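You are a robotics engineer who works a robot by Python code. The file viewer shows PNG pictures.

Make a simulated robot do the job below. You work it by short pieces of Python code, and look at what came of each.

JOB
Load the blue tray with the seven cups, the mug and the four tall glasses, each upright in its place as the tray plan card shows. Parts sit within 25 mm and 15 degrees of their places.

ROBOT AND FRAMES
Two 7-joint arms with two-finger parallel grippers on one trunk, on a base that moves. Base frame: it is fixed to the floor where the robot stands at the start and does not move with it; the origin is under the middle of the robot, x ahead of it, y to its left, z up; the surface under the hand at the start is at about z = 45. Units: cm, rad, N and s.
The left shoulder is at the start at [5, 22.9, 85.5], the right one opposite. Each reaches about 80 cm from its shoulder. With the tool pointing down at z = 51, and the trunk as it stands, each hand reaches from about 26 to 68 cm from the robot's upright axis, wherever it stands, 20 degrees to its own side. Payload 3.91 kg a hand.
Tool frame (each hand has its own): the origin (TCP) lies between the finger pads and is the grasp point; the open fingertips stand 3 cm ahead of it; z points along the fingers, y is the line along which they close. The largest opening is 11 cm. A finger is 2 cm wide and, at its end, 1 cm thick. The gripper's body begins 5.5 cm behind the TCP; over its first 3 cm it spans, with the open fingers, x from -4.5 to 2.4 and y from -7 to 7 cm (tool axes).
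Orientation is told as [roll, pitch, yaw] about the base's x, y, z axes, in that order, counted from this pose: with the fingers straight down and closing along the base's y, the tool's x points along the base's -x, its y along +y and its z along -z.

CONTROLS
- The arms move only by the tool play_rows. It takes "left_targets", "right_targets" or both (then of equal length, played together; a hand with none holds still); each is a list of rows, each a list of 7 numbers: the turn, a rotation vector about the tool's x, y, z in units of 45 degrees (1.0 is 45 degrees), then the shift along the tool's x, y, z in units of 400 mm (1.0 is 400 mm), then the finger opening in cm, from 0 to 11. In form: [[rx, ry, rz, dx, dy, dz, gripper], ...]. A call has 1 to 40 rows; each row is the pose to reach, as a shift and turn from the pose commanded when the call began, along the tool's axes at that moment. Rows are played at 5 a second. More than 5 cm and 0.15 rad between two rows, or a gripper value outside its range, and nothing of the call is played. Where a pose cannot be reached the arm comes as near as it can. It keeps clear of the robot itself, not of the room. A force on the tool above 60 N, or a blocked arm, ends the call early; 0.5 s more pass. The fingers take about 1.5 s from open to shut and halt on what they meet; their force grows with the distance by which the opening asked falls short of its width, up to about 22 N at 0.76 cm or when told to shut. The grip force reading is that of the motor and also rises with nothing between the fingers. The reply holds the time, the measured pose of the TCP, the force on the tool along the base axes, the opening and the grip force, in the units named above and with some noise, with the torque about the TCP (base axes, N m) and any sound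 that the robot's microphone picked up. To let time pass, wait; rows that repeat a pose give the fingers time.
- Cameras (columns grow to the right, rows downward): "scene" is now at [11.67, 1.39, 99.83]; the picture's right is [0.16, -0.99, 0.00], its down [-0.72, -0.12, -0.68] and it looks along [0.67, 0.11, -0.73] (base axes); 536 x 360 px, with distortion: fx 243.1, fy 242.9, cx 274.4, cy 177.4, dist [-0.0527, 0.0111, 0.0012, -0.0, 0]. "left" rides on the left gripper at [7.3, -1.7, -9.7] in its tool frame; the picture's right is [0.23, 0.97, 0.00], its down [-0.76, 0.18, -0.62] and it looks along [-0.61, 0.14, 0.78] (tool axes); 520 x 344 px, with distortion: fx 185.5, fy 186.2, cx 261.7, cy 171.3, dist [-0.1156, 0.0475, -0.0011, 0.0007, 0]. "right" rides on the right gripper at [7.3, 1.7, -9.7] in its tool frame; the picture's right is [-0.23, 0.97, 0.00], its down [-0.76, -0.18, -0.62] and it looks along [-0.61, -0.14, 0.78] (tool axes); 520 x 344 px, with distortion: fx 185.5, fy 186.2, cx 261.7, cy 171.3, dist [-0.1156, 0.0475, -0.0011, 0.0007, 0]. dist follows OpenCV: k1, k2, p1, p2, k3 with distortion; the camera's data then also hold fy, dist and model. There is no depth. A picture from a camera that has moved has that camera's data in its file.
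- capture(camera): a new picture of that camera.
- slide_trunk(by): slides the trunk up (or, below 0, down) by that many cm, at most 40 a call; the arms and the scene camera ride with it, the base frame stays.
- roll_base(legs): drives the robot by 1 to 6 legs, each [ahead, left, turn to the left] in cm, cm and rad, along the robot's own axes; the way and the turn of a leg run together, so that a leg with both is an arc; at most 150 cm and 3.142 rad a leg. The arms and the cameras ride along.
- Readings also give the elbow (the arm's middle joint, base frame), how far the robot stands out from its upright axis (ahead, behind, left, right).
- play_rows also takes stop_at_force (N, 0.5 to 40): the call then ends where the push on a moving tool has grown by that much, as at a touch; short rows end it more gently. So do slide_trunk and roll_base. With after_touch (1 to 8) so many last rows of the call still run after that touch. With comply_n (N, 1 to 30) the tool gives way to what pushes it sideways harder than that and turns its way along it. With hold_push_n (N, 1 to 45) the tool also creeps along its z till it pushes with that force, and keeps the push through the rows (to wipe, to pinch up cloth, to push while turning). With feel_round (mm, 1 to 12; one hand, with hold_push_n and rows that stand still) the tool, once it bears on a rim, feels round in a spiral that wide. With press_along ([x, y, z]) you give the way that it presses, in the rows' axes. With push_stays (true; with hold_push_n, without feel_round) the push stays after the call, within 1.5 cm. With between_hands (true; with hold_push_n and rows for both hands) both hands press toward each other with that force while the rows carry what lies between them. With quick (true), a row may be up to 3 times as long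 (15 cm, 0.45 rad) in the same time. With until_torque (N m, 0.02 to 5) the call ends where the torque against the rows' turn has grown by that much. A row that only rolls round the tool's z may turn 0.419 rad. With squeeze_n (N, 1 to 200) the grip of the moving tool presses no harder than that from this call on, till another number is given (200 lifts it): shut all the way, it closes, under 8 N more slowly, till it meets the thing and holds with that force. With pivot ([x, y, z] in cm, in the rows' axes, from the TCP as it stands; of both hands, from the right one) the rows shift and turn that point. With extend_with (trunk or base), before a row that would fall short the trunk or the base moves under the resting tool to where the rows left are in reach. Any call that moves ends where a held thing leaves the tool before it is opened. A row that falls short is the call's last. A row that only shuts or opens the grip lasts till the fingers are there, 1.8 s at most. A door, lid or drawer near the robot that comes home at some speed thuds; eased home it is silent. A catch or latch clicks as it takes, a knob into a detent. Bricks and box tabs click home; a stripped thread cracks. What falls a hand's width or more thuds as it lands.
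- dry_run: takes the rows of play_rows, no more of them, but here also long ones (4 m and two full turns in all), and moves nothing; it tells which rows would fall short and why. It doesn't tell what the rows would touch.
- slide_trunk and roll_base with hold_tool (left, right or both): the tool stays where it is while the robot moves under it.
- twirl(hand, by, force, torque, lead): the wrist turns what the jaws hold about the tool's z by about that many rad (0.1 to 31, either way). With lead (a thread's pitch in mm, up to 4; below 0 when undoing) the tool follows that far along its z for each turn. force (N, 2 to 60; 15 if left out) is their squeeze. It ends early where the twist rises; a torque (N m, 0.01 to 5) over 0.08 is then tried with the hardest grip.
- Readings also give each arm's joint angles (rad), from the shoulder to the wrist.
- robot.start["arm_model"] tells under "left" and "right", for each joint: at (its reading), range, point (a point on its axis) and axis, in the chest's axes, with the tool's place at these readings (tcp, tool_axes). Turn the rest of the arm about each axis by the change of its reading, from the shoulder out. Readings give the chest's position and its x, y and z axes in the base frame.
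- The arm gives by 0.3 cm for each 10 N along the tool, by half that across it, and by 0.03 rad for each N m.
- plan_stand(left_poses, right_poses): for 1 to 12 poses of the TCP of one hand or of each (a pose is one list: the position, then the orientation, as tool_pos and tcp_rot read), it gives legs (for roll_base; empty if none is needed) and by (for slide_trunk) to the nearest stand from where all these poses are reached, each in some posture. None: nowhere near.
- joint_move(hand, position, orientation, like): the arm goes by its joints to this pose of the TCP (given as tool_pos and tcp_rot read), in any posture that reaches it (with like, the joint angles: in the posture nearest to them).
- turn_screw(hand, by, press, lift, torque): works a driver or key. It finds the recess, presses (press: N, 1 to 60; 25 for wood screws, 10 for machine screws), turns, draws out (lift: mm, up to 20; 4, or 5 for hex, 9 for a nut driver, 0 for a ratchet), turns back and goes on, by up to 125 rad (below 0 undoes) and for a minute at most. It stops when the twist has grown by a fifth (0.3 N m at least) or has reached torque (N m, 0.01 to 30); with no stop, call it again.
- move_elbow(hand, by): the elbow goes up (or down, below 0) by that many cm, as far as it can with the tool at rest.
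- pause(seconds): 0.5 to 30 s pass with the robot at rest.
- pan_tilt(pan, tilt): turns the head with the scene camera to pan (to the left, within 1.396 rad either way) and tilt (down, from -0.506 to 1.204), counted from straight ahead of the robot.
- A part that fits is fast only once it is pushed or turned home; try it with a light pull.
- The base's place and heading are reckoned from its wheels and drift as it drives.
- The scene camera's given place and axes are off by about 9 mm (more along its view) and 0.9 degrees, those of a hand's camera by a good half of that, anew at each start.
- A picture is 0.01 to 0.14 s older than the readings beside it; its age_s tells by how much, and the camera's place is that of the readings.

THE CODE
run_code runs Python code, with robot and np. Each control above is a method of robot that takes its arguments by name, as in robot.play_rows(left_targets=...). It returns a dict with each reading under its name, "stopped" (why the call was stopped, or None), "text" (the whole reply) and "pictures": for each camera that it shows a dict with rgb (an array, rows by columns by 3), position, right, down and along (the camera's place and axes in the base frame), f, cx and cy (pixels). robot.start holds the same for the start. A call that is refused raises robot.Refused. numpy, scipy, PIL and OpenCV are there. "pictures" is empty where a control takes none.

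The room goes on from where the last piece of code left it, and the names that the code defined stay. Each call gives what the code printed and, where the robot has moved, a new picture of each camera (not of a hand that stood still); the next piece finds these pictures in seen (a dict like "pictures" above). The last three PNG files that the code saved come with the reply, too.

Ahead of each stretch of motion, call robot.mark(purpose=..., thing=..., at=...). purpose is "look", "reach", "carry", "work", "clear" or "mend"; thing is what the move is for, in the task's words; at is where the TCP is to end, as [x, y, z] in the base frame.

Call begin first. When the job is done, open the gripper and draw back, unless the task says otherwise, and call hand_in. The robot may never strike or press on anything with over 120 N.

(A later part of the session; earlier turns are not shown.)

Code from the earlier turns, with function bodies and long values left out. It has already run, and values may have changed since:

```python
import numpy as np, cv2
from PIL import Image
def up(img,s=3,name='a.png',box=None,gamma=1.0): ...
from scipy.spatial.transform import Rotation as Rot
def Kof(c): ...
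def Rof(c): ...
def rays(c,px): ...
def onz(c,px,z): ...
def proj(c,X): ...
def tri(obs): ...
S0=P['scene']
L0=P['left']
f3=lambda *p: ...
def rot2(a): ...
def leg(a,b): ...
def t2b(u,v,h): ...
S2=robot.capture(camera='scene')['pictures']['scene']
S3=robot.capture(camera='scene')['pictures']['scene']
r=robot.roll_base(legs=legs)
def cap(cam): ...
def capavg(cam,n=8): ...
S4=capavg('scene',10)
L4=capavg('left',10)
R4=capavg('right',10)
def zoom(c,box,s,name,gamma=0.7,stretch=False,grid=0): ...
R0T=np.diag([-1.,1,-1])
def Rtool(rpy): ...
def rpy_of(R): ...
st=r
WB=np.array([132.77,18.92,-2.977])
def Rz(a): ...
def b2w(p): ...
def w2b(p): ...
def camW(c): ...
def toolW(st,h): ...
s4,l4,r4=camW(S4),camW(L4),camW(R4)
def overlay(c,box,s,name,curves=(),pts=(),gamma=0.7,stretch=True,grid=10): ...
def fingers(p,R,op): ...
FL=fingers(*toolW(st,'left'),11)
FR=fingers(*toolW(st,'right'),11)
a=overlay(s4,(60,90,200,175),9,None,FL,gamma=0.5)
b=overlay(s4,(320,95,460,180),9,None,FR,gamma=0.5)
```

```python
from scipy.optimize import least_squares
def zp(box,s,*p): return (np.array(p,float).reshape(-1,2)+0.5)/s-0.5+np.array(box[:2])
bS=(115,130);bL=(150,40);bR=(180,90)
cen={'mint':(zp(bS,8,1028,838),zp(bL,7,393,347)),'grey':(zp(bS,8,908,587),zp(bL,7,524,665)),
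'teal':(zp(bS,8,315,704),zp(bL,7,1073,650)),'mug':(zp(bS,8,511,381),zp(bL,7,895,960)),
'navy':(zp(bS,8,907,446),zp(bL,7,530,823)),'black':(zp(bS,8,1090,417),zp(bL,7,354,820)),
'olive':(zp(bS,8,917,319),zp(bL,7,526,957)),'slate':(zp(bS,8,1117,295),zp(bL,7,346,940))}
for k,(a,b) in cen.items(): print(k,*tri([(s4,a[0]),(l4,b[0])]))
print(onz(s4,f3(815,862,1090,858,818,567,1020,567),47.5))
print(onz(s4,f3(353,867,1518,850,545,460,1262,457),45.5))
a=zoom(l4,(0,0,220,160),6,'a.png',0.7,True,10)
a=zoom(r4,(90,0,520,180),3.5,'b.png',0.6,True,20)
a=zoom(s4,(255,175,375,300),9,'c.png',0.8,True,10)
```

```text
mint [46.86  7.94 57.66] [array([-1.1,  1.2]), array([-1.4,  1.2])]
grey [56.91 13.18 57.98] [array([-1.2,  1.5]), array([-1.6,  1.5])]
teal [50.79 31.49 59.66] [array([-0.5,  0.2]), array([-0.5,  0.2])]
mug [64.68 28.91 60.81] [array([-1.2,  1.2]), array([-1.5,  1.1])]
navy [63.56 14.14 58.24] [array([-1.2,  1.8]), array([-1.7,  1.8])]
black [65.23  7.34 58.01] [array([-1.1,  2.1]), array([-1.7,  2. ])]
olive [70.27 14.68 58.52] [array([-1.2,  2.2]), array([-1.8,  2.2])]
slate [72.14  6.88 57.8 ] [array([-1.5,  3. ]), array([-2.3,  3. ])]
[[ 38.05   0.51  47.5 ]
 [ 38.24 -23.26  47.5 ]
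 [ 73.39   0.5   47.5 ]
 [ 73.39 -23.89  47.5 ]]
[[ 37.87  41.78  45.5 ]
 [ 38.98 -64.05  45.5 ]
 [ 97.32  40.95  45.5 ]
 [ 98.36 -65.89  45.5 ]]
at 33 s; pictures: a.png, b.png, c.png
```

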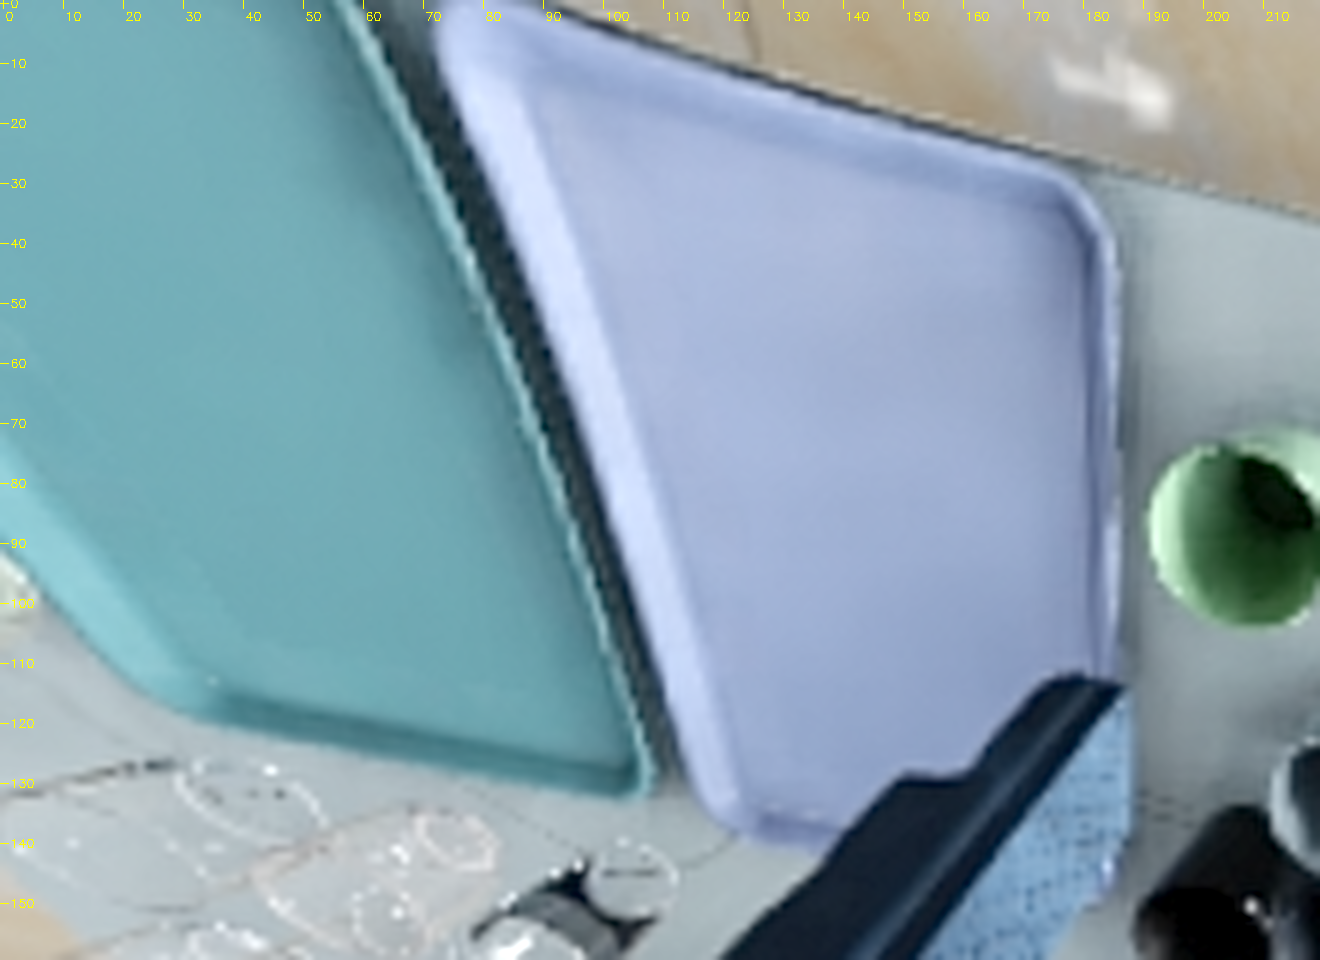

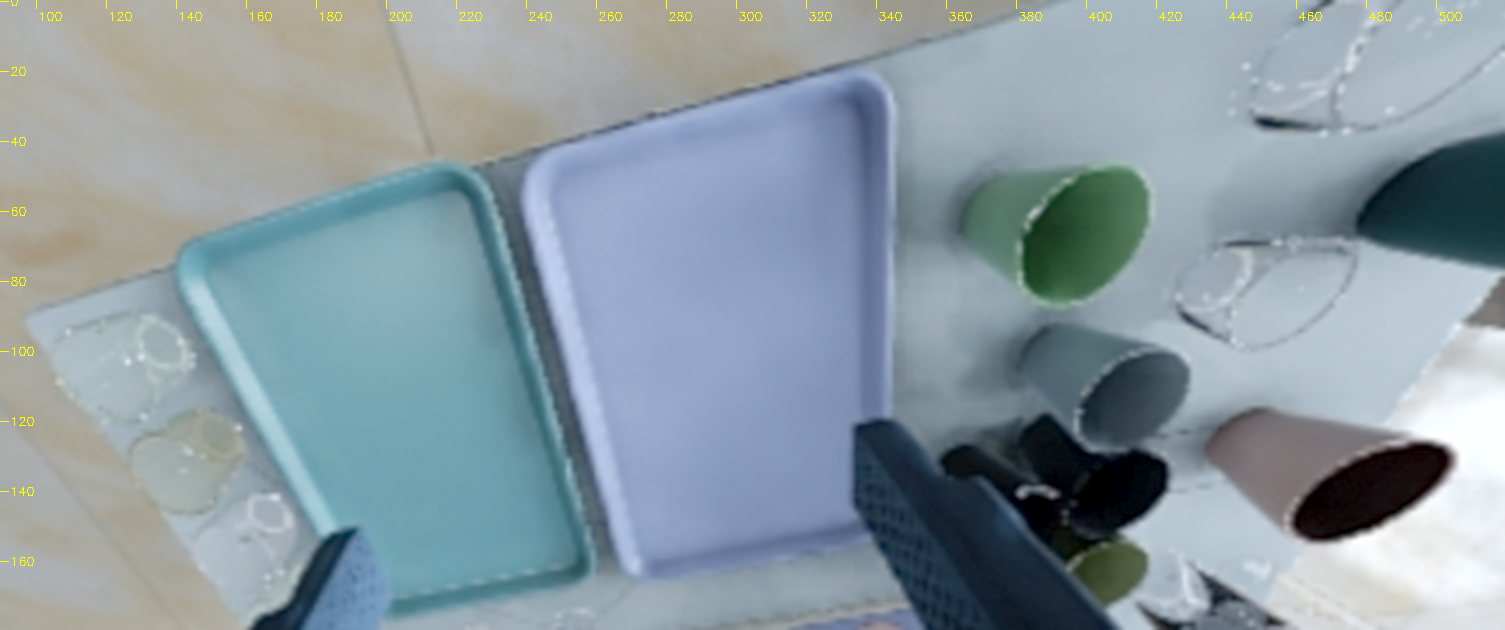

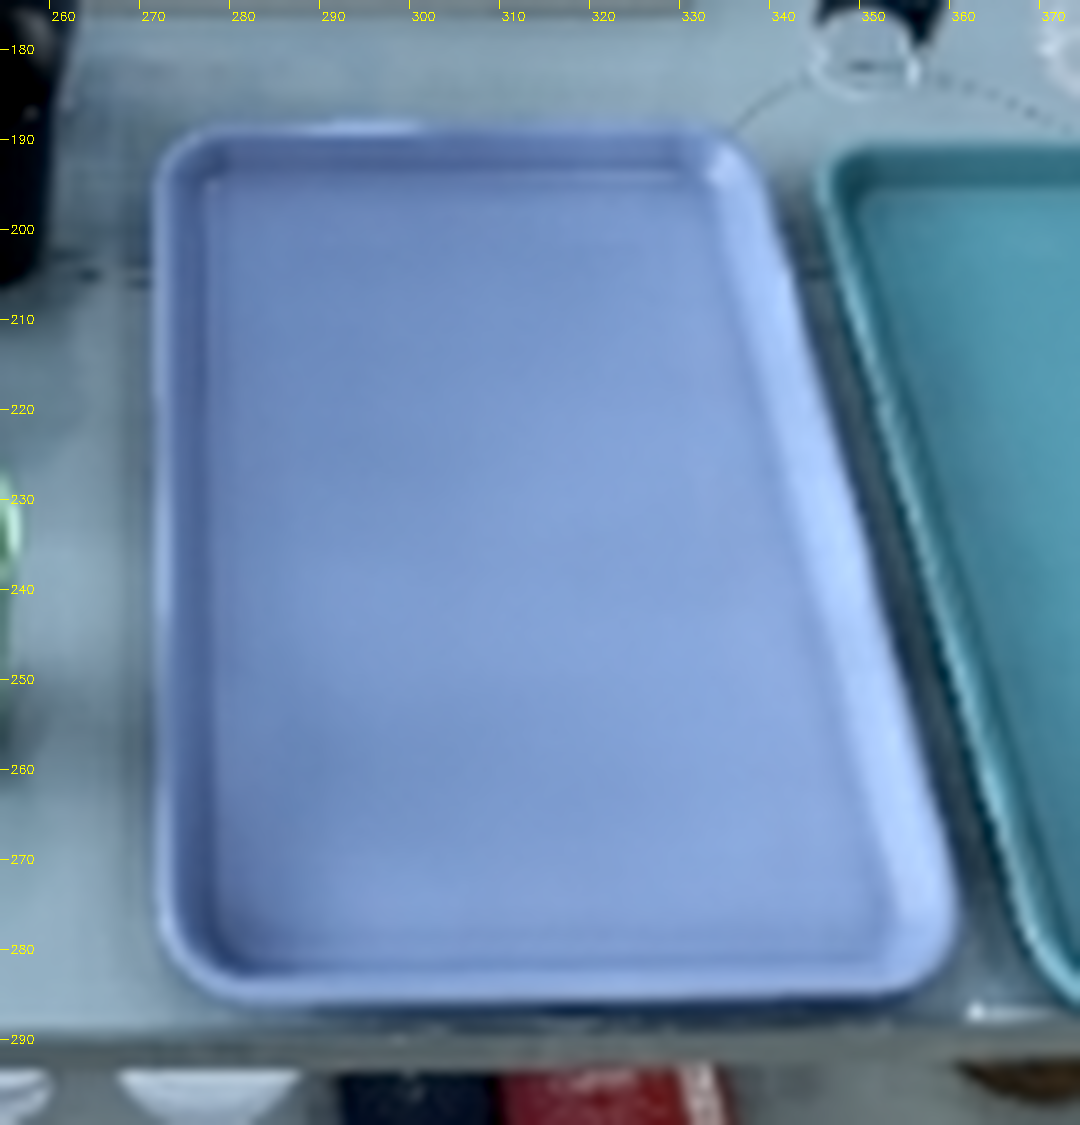

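```python
PAR={};PRI={}
def addp(n,v,s): PAR[n]=np.array(v,float); PRI[n]=(np.array(v,float),np.array(s,float)*np.ones(len(v)))
addp('c_scene',[0]*6,[.5,.5,.7,.009,.009,.009]); addp('c_left',[0]*6,[.3,.3,.4,.005,.005,.005]); addp('c_right',[0]*6,[.3,.3,.4,.005,.005,.005])
addp('fing',[1,3,0],[.08,.05,.05]); addp('tab',[45.3,38,41.5,-64,0,97.5],[1,5,5,5,.1,5])
addp('tray',[55.7,-11.5,0,47.5,17.6,12.1,2.8],[5,5,.1,3,3,3,1]); addp('tray2',[55.2,-36.8,0],[5,5,.1])
addp('floor',[45.8,16,10.5,1.5],[1,2,2,.3])
VIEW={}
def addview(k,c,typ,stand=None): VIEW[k]=dict(c=c,typ=typ,stand=stand)
addview('s4',s4,'scene');addview('l4',l4,'left');addview('r4',r4,'right')
def corr(c,typ,stand=None,Pp=None):
    Pp=Pp or PAR; d=Pp['c_'+typ]; R=Rof(c); o=dict(c)
    pos=np.array(c['position'])+d[:3]@R; R=Rot.from_rotvec(d[3:]).as_matrix()@R
    if stand:
        e=Pp[stand]; Q=Rz(e[2]); pos=Q@pos+np.array([e[0],e[1],0]); R=R@Q.T
    o['position']=pos;o['right'],o['down'],o['along']=R
    return o
def vc(k,Pp=None): v=VIEW[k]; return corr(v['c'],v['typ'],v['stand'],Pp)
def circ(x,y,z,r,n=72):
    t=np.linspace(0,2*np.pi,n+1); return np.c_[x+r*np.cos(t),y+r*np.sin(t),z+0*t]
def rrect(x,y,a,z,hx,hy,r):
    pts=[]
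    for i,(sx,sy) in enumerate([(1,1),(-1,1),(-1,-1),(1,-1)]):
        t=np.linspace(i*np.pi/2,(i+1)*np.pi/2,8); pts.append(np.c_[sx*(hx-r)+r*np.cos(t),sy*(hy-r)+r*np.sin(t)])
    out=[]
    for i in range(4):
        out.append(pts[i]); out.append(np.linspace(pts[i][-1],pts[(i+1)%4][0],14)[1:-1])
    out=np.vstack(out+[pts[0][:1]])@rot2(a).T+[x,y]
    return np.c_[out,np.full(len(out),z)]
def curve(name,Pp=None):
    Pp=Pp or PAR
    if name=='tray': return rrect(*Pp['tray'])
    if name=='tray2': return rrect(*Pp['tray2'],*Pp['tray'][3:])
    if name=='floor': return rrect(*Pp['tray'][:3],*Pp['floor'])
    if name.startswith('rim:'): o=Pp[name[4:]]; return circ(o[0],o[1],o[2],o[3])
    if name.startswith('base:'): o=Pp[name[5:]]; return circ(o[0],o[1],Pp['tab'][0]+0.2,o[4])
    if name.startswith('tbase:'): o=Pp[name[6:]]; return circ(o[0],o[1],Pp['floor'][0]+0.2,o[4])
def cdist(q,px):
    a=q[:-1];d=q[1:]-a; w=px[:,None]-a[None]
    L2=(d*d).sum(1)+1e-12
    t=np.clip((w*d).sum(2)/L2,0,1); e=w-t[...,None]*d; n=np.linalg.norm(e,axis=2); n[~np.isfinite(n)]=1e6; i=n.argmin(1); j=np.arange(len(px))
    return n[j,i]*np.sign(d[i,0]*w[j,i,1]-d[i,1]*w[j,i,0])
OBS=[];POB=[]
def ob(v,cn,px,sig=0.4): OBS.append((v,cn,np.array(px,float).reshape(-1,2),sig))
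def fpt(h,sx,sy,st=st):
    p,R=toolW(st,h); return lambda Pp:p+R@np.array([sx*Pp['fing'][0],sy*(5.5+Pp['fing'][2]),Pp['fing'][1]])
def tpt(ix,iy): 
    def f(Pp):
        t=Pp['tab']; q=rot2(t[4])@np.array([t[ix],t[iy]]); return np.array([q[0],q[1],t[0]])
    return f
for v,f,px in[('s4',fpt('left',1,1),zp((60,90),9,447,651)),('s4',fpt('left',-1,1),zp((60,90),9,496,588)),('s4',fpt('left',1,-1),zp((60,90),9,1103,648)),
 ('s4',fpt('right',1,1),zp((320,95),9,243,682)),('s4',fpt('right',1,-1),zp((320,95),9,836,681)),('s4',fpt('right',-1,-1),zp((320,95),9,790,623)),
 ('l4',fpt('left',1,-1),zp((100,100),5,442,72)),('l4',fpt('left',-1,-1),zp((100,100),5,442,188)),('l4',fpt('left',1,1),zp((100,100),5,1155,222)),('l4',fpt('left',-1,1),zp((100,100),5,1107,314)),
 ('r4',fpt('right',1,-1),zp((120,105),5,360,229)),('r4',fpt('right',-1,-1),zp((120,105),5,407,320)),('r4',fpt('right',1,1),zp((120,105),5,1071,84)),('r4',fpt('right',-1,1),zp((120,105),5,1071,192)),
 ('s4',tpt(1,2),zp(bS,8,15,1268)),('l4',tpt(1,2),zp(bL,7,1360,208)),('s4',tpt(1,3),f3(1518,850)),('r4',tpt(1,3),zp((90,0),3.5,22,316))]:
    POB.append((v,f,px[0],0.7))
ob('s4','tray',zp((255,175),9,152,250,153,500,157,850,300,1005,550,1003,850,994,960,905,900,660,840,430,770,190,700,122,450,121,230,122,172,145,185,975,940,972))
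ob('r4','tray',zp((90,0),3.5,570,142,700,108,830,72,880,77,897,130,896,250,893,400,523,195,560,345,600,500,630,575,720,568,830,552),0.6)
ob('l4','tray',zp((0,0),6,438,60,500,240,590,510,690,790,745,842,810,850,1120,300,1122,500,1119,640,1050,165,800,95,600,30),0.6)
ob('s4','tray2',zp((335,125),8,300,527,480,527,85,570,160,850,250,1190,500,1307,850,1298,975,1240,850,1000,700,740,615,580))
ob('r4','tray2',zp((90,0),3.5,200,240,330,198,430,164,176,270,240,400,310,525,450,605,560,587,595,560,550,385,500,210),0.6)
ob('l4','tray2',zp((0,0),6,350,0,470,280,570,520,655,765,600,797,400,757,220,722,100,652,10,565),0.6)
ob('s4','floor',zp((255,175),9,300,175,500,175,660,175,212,300,214,600,216,850,735,290,800,560,875,860,450,950,750,945),0.8)
ob('r4','floor',zp((90,0),3.5,858,200,860,350,700,548,800,532,570,260,615,460),1)
ob('l4','floor',zp((0,0),6,560,190,650,500,720,740,1080,300,1086,550,700,135,950,200),1)
for k,(a,b) in cen.items():
    X,_=tri([(s4,a[0]),(l4,b[0])]); addp(k,[X[0],X[1],56.5,3.7,2.5],[3,3,3,1,1])
ob('s4','rim:mint',zp(bS,8,918,835,1138,825,1040,745,1020,938,955,770,1112,770,945,905,1105,905))
ob('l4','rim:mint',zp(bL,7,289,335,410,457,497,365,370,238,320,262,320,415,475,430,455,270))
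ob('r4','rim:mint',zp((90,0),3.5,1017,265,1055,307,1154,205,1120,165,1120,275,1055,195),0.6)
ob('s4','rim:grey',zp(bS,8,808,595,1008,580,925,510,900,662,845,533,985,530,975,640))
ob('l4','rim:grey',zp(bL,7,432,660,530,748,615,680,520,582,460,720,590,730))
ob('r4','rim:grey',zp((90,0),3.5,1080,420,1115,450,1190,380,1155,345,1160,432),0.6)
ob('s4','rim:teal',zp(bS,8,213,725,418,685,340,625,290,783,255,655,390,640,380,745))
ob('l4','rim:teal',zp(bL,7,984,665,1060,730,1162,635,1100,570,1130,700,1010,712))
ob('s4','rim:mug',zp(bS,8,408,400,618,365,530,312,490,450,445,340,590,325,575,425))
ob('l4','rim:mug',zp(bL,7,808,955,890,1024,985,955,895,893,835,1003,955,1005))
ob('r4','rim:mug',zp((90,0),3.5,1285,515,1320,543,1455,460,1420,440,1400,517,1340,460),0.6)
ob('s4','rim:navy',zp(bS,8,820,455,995,435,925,383,850,408,975,398))
ob('l4','rim:navy',zp(bL,7,452,820,530,895,612,830,590,778,585,877))
ob('r4','rim:navy',zp((90,0),3.5,1170,475,1140,450,1100,537,1145,515),0.6)
ob('s4','rim:black',zp(bS,8,1005,420,1175,405,1110,358,1085,480,1040,378))
ob('l4','rim:black',zp(bL,7,275,810,370,884,432,830,345,755,305,860))
ob('s4','rim:olive',zp(bS,8,836,325,998,315,925,262,905,380,865,283,975,278))
ob('l4','rim:olive',zp(bL,7,455,950,535,1014,598,965,520,897,480,995))
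ob('r4','rim:olive',zp((90,0),3.5,1147,565,1105,606,1125,540,1068,575),0.6)
ob('s4','rim:slate',zp(bS,8,1040,295,1195,285,1125,240,1110,355,1065,258,1180,255))
ob('l4','rim:slate',zp(bL,7,275,930,355,1002,415,955,335,885))
ob('s4','base:mint',zp(bS,8,1050,1045,1005,1028,1110,1015)); ob('l4','base:mint',zp(bL,7,450,218,500,240,520,285));ob('r4','base:mint',zp((90,0),3.5,962,220,975,185),0.7)
ob('s4','base:teal',zp(bS,8,385,907,445,880,350,893)); ob('l4','base:teal',zp(bL,7,1030,494,990,510,1065,505))
ob('s4','base:mug',zp(bS,8,565,587,615,570,520,575)); ob('l4','base:mug',zp(bL,7,875,785,840,798,912,795));ob('r4','base:mug',zp((90,0),3.5,1207,450,1255,408),0.7)
ob('s4','base:black',zp(bS,8,1100,620,1150,600,1062,603)); ob('l4','base:black',zp(bL,7,400,659,372,668,430,668))
ob('l4','base:grey',zp(bL,7,560,503,525,513,598,520));ob('r4','base:grey',zp((90,0),3.5,1020,360,1050,325),0.7)
def solve(free=None,obs=None,pob=None,verbose=True):
    free=free or list(PAR); obs=OBS if obs is None else obs; pob=POB if pob is None else pob
    idx={};n=0
    for k in free: idx[k]=slice(n,n+len(PAR[k])); n+=len(PAR[k])
    def unp(x):
        Pp=dict(PAR)
        for k in free: Pp[k]=x[idx[k]]
        return Pp
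    def res(x,split=False):
        Pp=unp(x); cams={v:vc(v,Pp) for v in set([o[0] for o in obs]+[o[0] for o in pob])}; cur={}
        out=[]
        for v,cn,px,sg in obs:
            if cn not in cur: cur[cn]=curve(cn,Pp)
            out.append(cdist(proj(cams[v],cur[cn]),px)/sg)
        for v,f,px,sg in pob: out.append((proj(cams[v],f(Pp))[0]-px)/sg)
        if split: return out
        for k in free: out.append((Pp[k]-PRI[k][0])/PRI[k][1])
        return np.concatenate(out)
    x0=np.concatenate([PAR[k] for k in free]); xs=np.concatenate([PRI[k][1] for k in free])
    s=least_squares(res,x0,loss='soft_l1',f_scale=2,x_scale=xs,max_nfev=40)
    Pp=unp(s.x); sd=np.sqrt(np.diag(np.linalg.inv(s.jac.T@s.jac)))
    for k in free: PAR[k]=Pp[k].copy()
    if verbose:
        rr=res(s.x,True); print('rms',np.sqrt(np.mean(np.concatenate(rr)**2)))
        for k in free: print(k,np.round(PAR[k],3).tolist(),'+-',np.round(sd[idx[k]],2).tolist())
        for o,e in zip(list(obs)+list(pob),rr):
            if np.abs(e).max()>2.5: print('  big',o[0],o[1] if isinstance(o[1],str) else o[2],e)
import time;t=time.time();solve();print(time.time()-t)
```

```text
rms 0.9432644750239993
c_scene [-0.289, 0.133, 1.019, 0.014, -0.0, 0.001] +- [0.16, 0.15, 0.11, 0.0, 0.0, 0.0]
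c_left [-0.032, 0.283, 0.094, 0.01, -0.006, -0.004] +- [0.05, 0.07, 0.13, 0.0, 0.0, 0.0]
c_right [0.003, -0.159, -0.071, -0.005, 0.005, 0.008] +- [0.05, 0.07, 0.12, 0.0, 0.0, 0.0]
fing [0.941, 2.992, 0.113] +- [0.02, 0.05, 0.04]
tab [44.728, 37.863, 41.561, -63.654, 0.01, 97.5] +- [0.3, 0.17, 0.26, 0.42, 0.0, 5.0]
tray [55.333, -11.149, 0.008, 46.467, 17.249, 11.975, 3.041] +- [0.22, 0.09, 0.0, 0.27, 0.09, 0.06, 0.15]
tray2 [54.428, -36.6, 0.011] +- [0.22, 0.19, 0.0]
floor [45.604, 15.289, 9.969, 1.501] +- [0.29, 0.12, 0.08, 0.3]
mint [48.247, 8.152, 54.885, 3.545, 2.419] +- [0.15, 0.07, 0.21, 0.03, 0.08]
grey [59.025, 13.666, 54.747, 3.59, 2.599] +- [0.21, 0.09, 0.25, 0.04, 0.14]
teal [53.618, 33.893, 54.723, 3.431, 2.373] +- [0.22, 0.16, 0.29, 0.04, 0.12]
mug [69.967, 31.568, 54.734, 4.129, 2.885] +- [0.29, 0.17, 0.29, 0.05, 0.18]
navy [66.505, 14.741, 54.411, 3.48, 2.5] +- [0.26, 0.11, 0.28, 0.05, 1.0]
black [67.65, 7.477, 54.865, 3.328, 2.285] +- [0.3, 0.1, 0.32, 0.06, 0.18]
olive [73.691, 15.34, 54.702, 3.376, 2.5] +- [0.33, 0.12, 0.32, 0.06, 1.0]
slate [75.358, 6.961, 54.399, 3.453, 2.5] +- [0.51, 0.12, 0.48, 0.07, 1.0]
  big l4 tray [-1.24  1.95  3.41 -0.32  0.75 -0.44  0.52  0.93 -0.16  0.19  0.51  0.43]
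  big s4 tray2 [ 0.08 -0.4  -0.99  0.19  2.03 -0.94 -0.19  1.53  0.02 -2.67 -2.06]
  big l4 tray2 [-0.54 -3.3  -0.98  0.34 -0.12 -1.23 -1.57 -2.12  0.17]
  big s4 rim:mint [ 1.25 -0.03 -0.2   2.59  1.36  0.18  0.96  1.67]
  big l4 rim:mug [-1.91 -0.23  0.05 -2.65 -2.39  0.35]
  big l4 rim:slate [-3.03 -0.94 -0.64  1.55]
22.54193377494812
at 33 s; pictures: none, as the robot has not moved
```

```python
def und(c,px):
    return cv2.undistortPointsIter(np.array(px,float).reshape(-1,1,2),Kof(c),np.array(c['dist'],float),None,None,(3,100,1e-9)).reshape(-1,2)
def line(p):
    A=np.c_[p,np.ones(len(p))]; return np.linalg.svd(A)[2][-1]
bC=(205,88)
Ls=[line(und(S4,zp(bC,10,*p))) for p in[(420,150,428,400,440,650),(480,100,700,100,900,101),(966,160,957,450,943,780),(620,847,750,847,880,846)]]
cs=[np.cross(Ls[i],Ls[(i+1)%4]) for i in range(4)]; cs=np.array([c[:2]/c[2] for c in cs])
HX,HY=17.3,12.0
H=cv2.getPerspectiveTransform(cs.astype(np.float32),np.float32([[HX,HY],[HX,-HY],[-HX,-HY],[-HX,HY]]))
# rectified picture, 25 px/cm
s=25; ys=np.arange(27,-30,-1/s); xs=np.arange(20,-21,-1/s); YY,XX=np.meshgrid(ys,xs)
q=cv2.perspectiveTransform(np.stack([XX,YY],-1).reshape(-1,1,2),np.linalg.inv(H)).reshape(-1,2)
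c0=dict(S4,position=np.zeros(3),right=[1,0,0],down=[0,1,0],along=[0,0,1])
uv=proj(c0,np.c_[q,np.ones(len(q))]).reshape(XX.shape+(2,)).astype(np.float32)
im=cv2.remap(S4['avg'].astype(np.float32),uv[...,0],uv[...,1],cv2.INTER_LANCZOS4)
im=np.clip(im*1.7,0,255).astype(np.uint8)
cc={'teal':(515,213,80),'navy':(682,227,81),'flower':(853,213,86),'mint':(517,398,80),'slate':(685,405,78),'meas':(854,403,66),'grey':(521,572,78),'olive':(685,573,76),'high':(847,568,69),'black':(531,743,74),'mug':(698,746,85),'slim':(855,720,58)}
PLAN={}
for k,(x,y,rr) in cc.items():
    p=cv2.perspectiveTransform(und(S4,zp(bC,10,x,y,x-rr,y,x+rr,y)).reshape(-1,1,2),H).reshape(-1,2)
    PLAN[k]=np.array([*p[0],np.linalg.norm(p[1]-p[2])/2]); print(k,PLAN[k])
    cv2.circle(im,(int((27-p[0,1])*s),int((20-p[0,0])*s)),int(PLAN[k][2]*s),(255,0,0),1)
Image.fromarray(im).save('a.png')
# metric shape of the drawing
ok,rv,tv=cv2.solvePnP(np.float32([[HX,HY,0],[HX,-HY,0],[-HX,-HY,0],[-HX,HY,0]]),cs.astype(np.float32),np.eye(3),None)
print(cv2.projectPoints(np.float32([[HX,HY,0],[HX,-HY,0],[-HX,-HY,0],[-HX,HY,0]]),rv,tv,np.eye(3),None)[0].reshape(-1,2)*243-cs*243)
zoom(S2,(335,165,420,235),12,'b.png',0.9,True,10)
zoom(S0,(370,135,470,210),12,'c.png',0.9,True,10);
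```

```text
teal [12.52  7.89  3.53]
navy [11.92  0.53  3.59]
flower [12.54 -7.04  3.81]
mint [4.39 8.03 3.62]
slate [4.06 0.41 3.54]
meas [ 4.16 -7.27  3.01]
grey [-3.66  8.06  3.62]
olive [-3.73  0.44  3.54]
high [-3.5  -7.11  3.22]
black [-11.99   7.81   3.53]
mug [-12.17  -0.16   4.07]
slim [-10.89  -7.65   2.77]
[[ 0.04  0.12]
 [ 0.01 -0.06]
 [ 0.08 -0.02]
 [-0.15 -0.04]]
at 33 s; pictures: a.png, b.png, c.png
```

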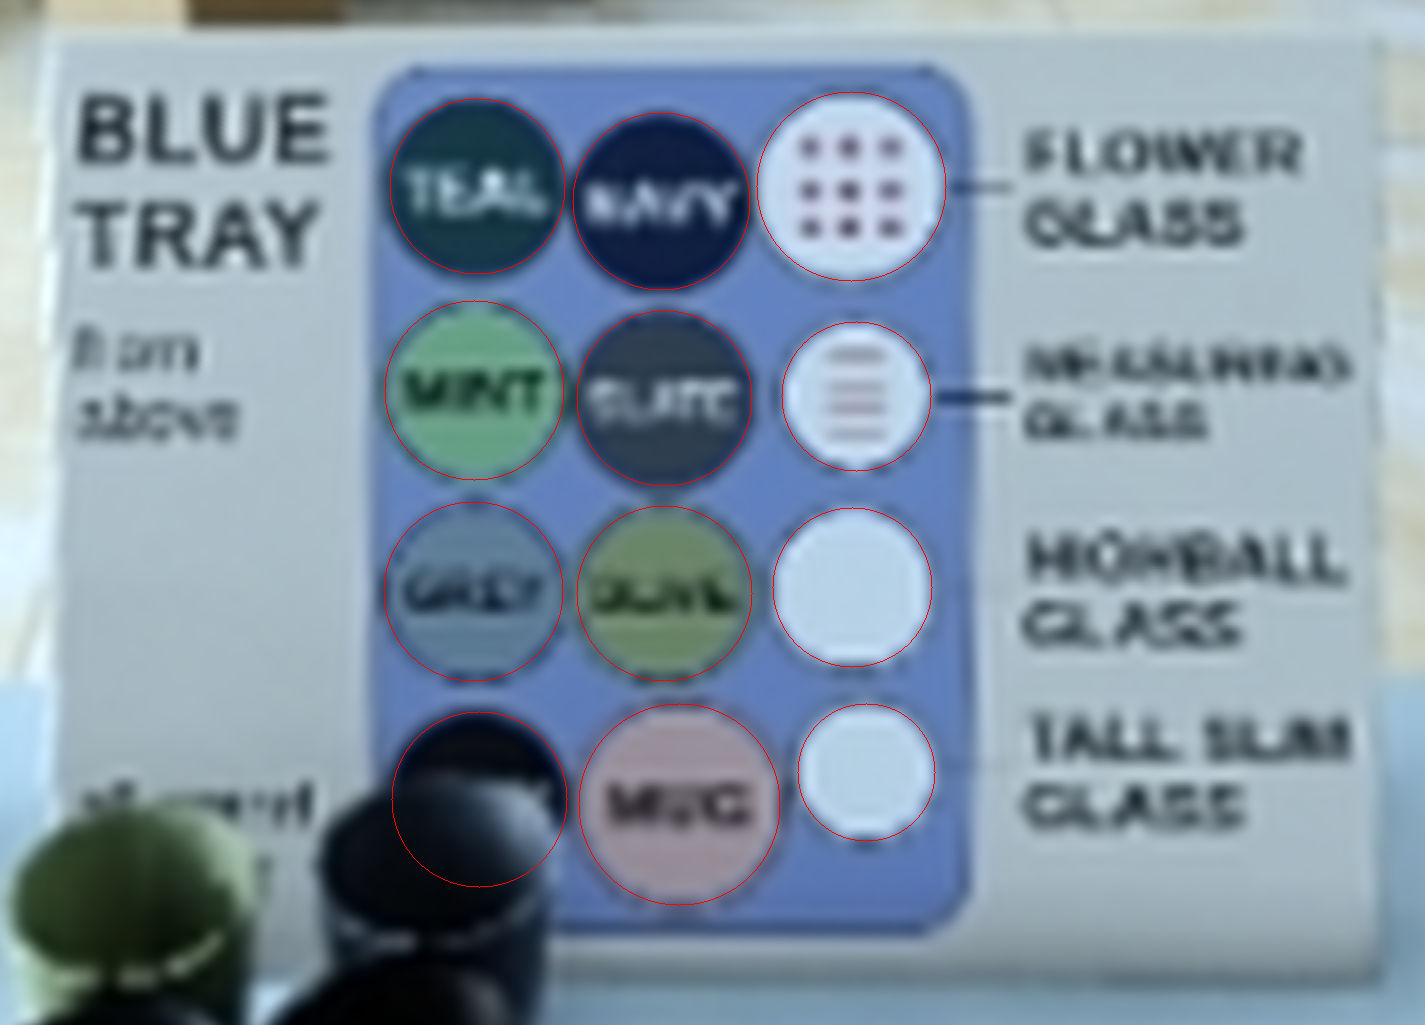

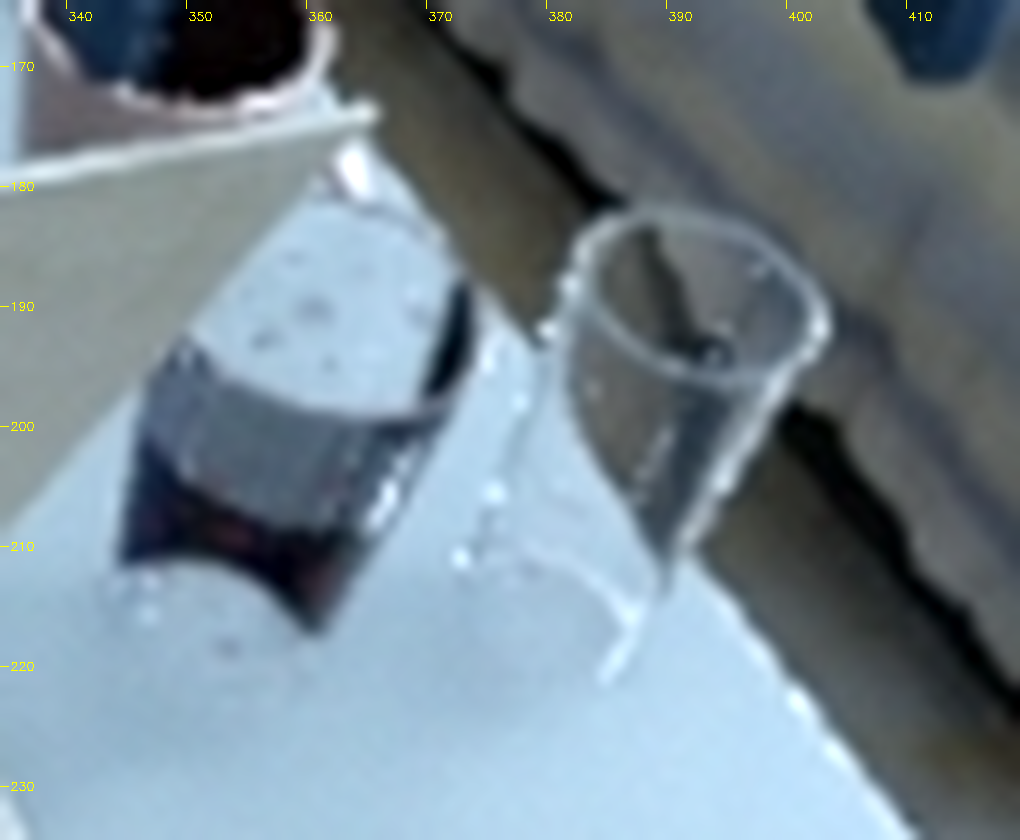

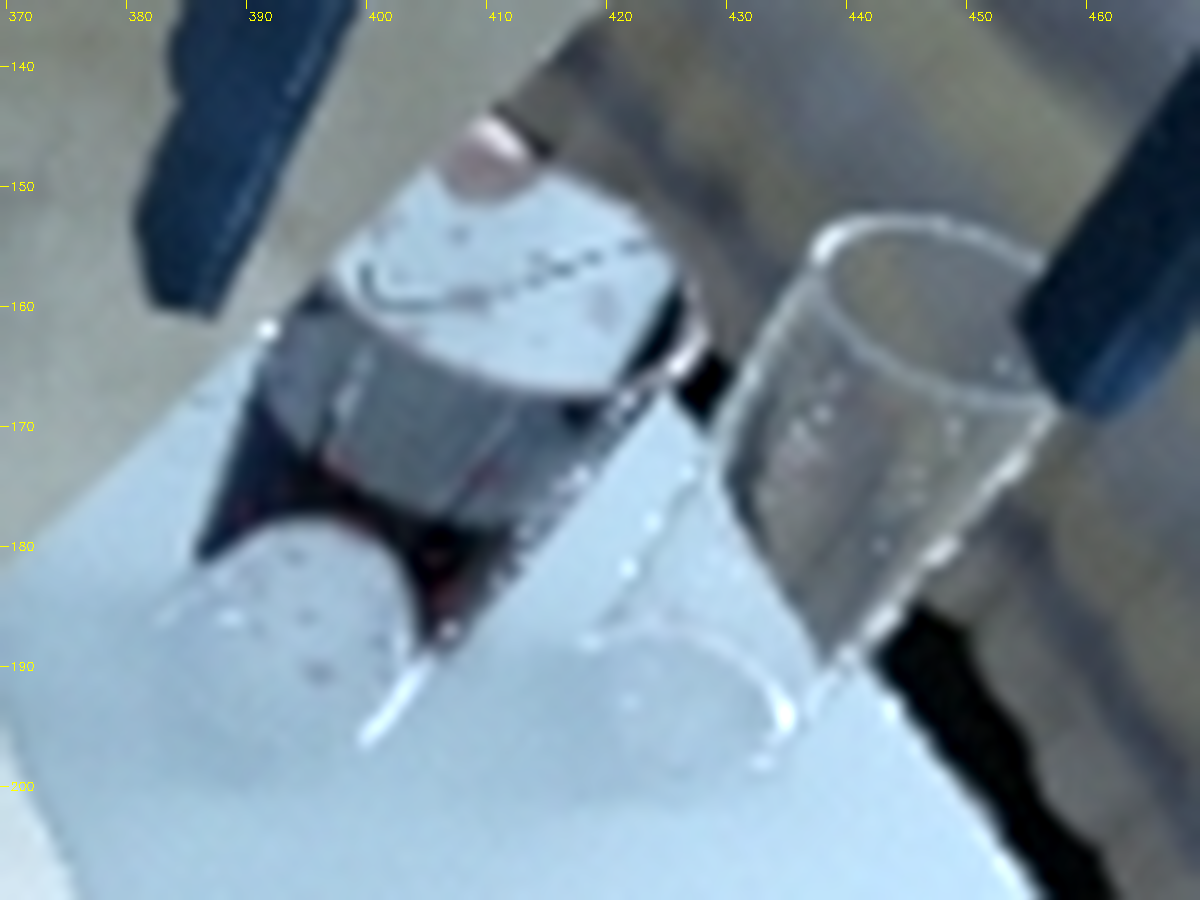

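```python
zoom(S2,(25,205,190,320),9,'a.png',1.0,True,10)
zoom(S0,(45,150,215,250),9,'b.png',1.0,True,10)
zoom(L0,(275,45,470,190),8,'c.png',1.0,True,10);
```

```text
at 33 s; pictures: a.png, b.png, c.png
```

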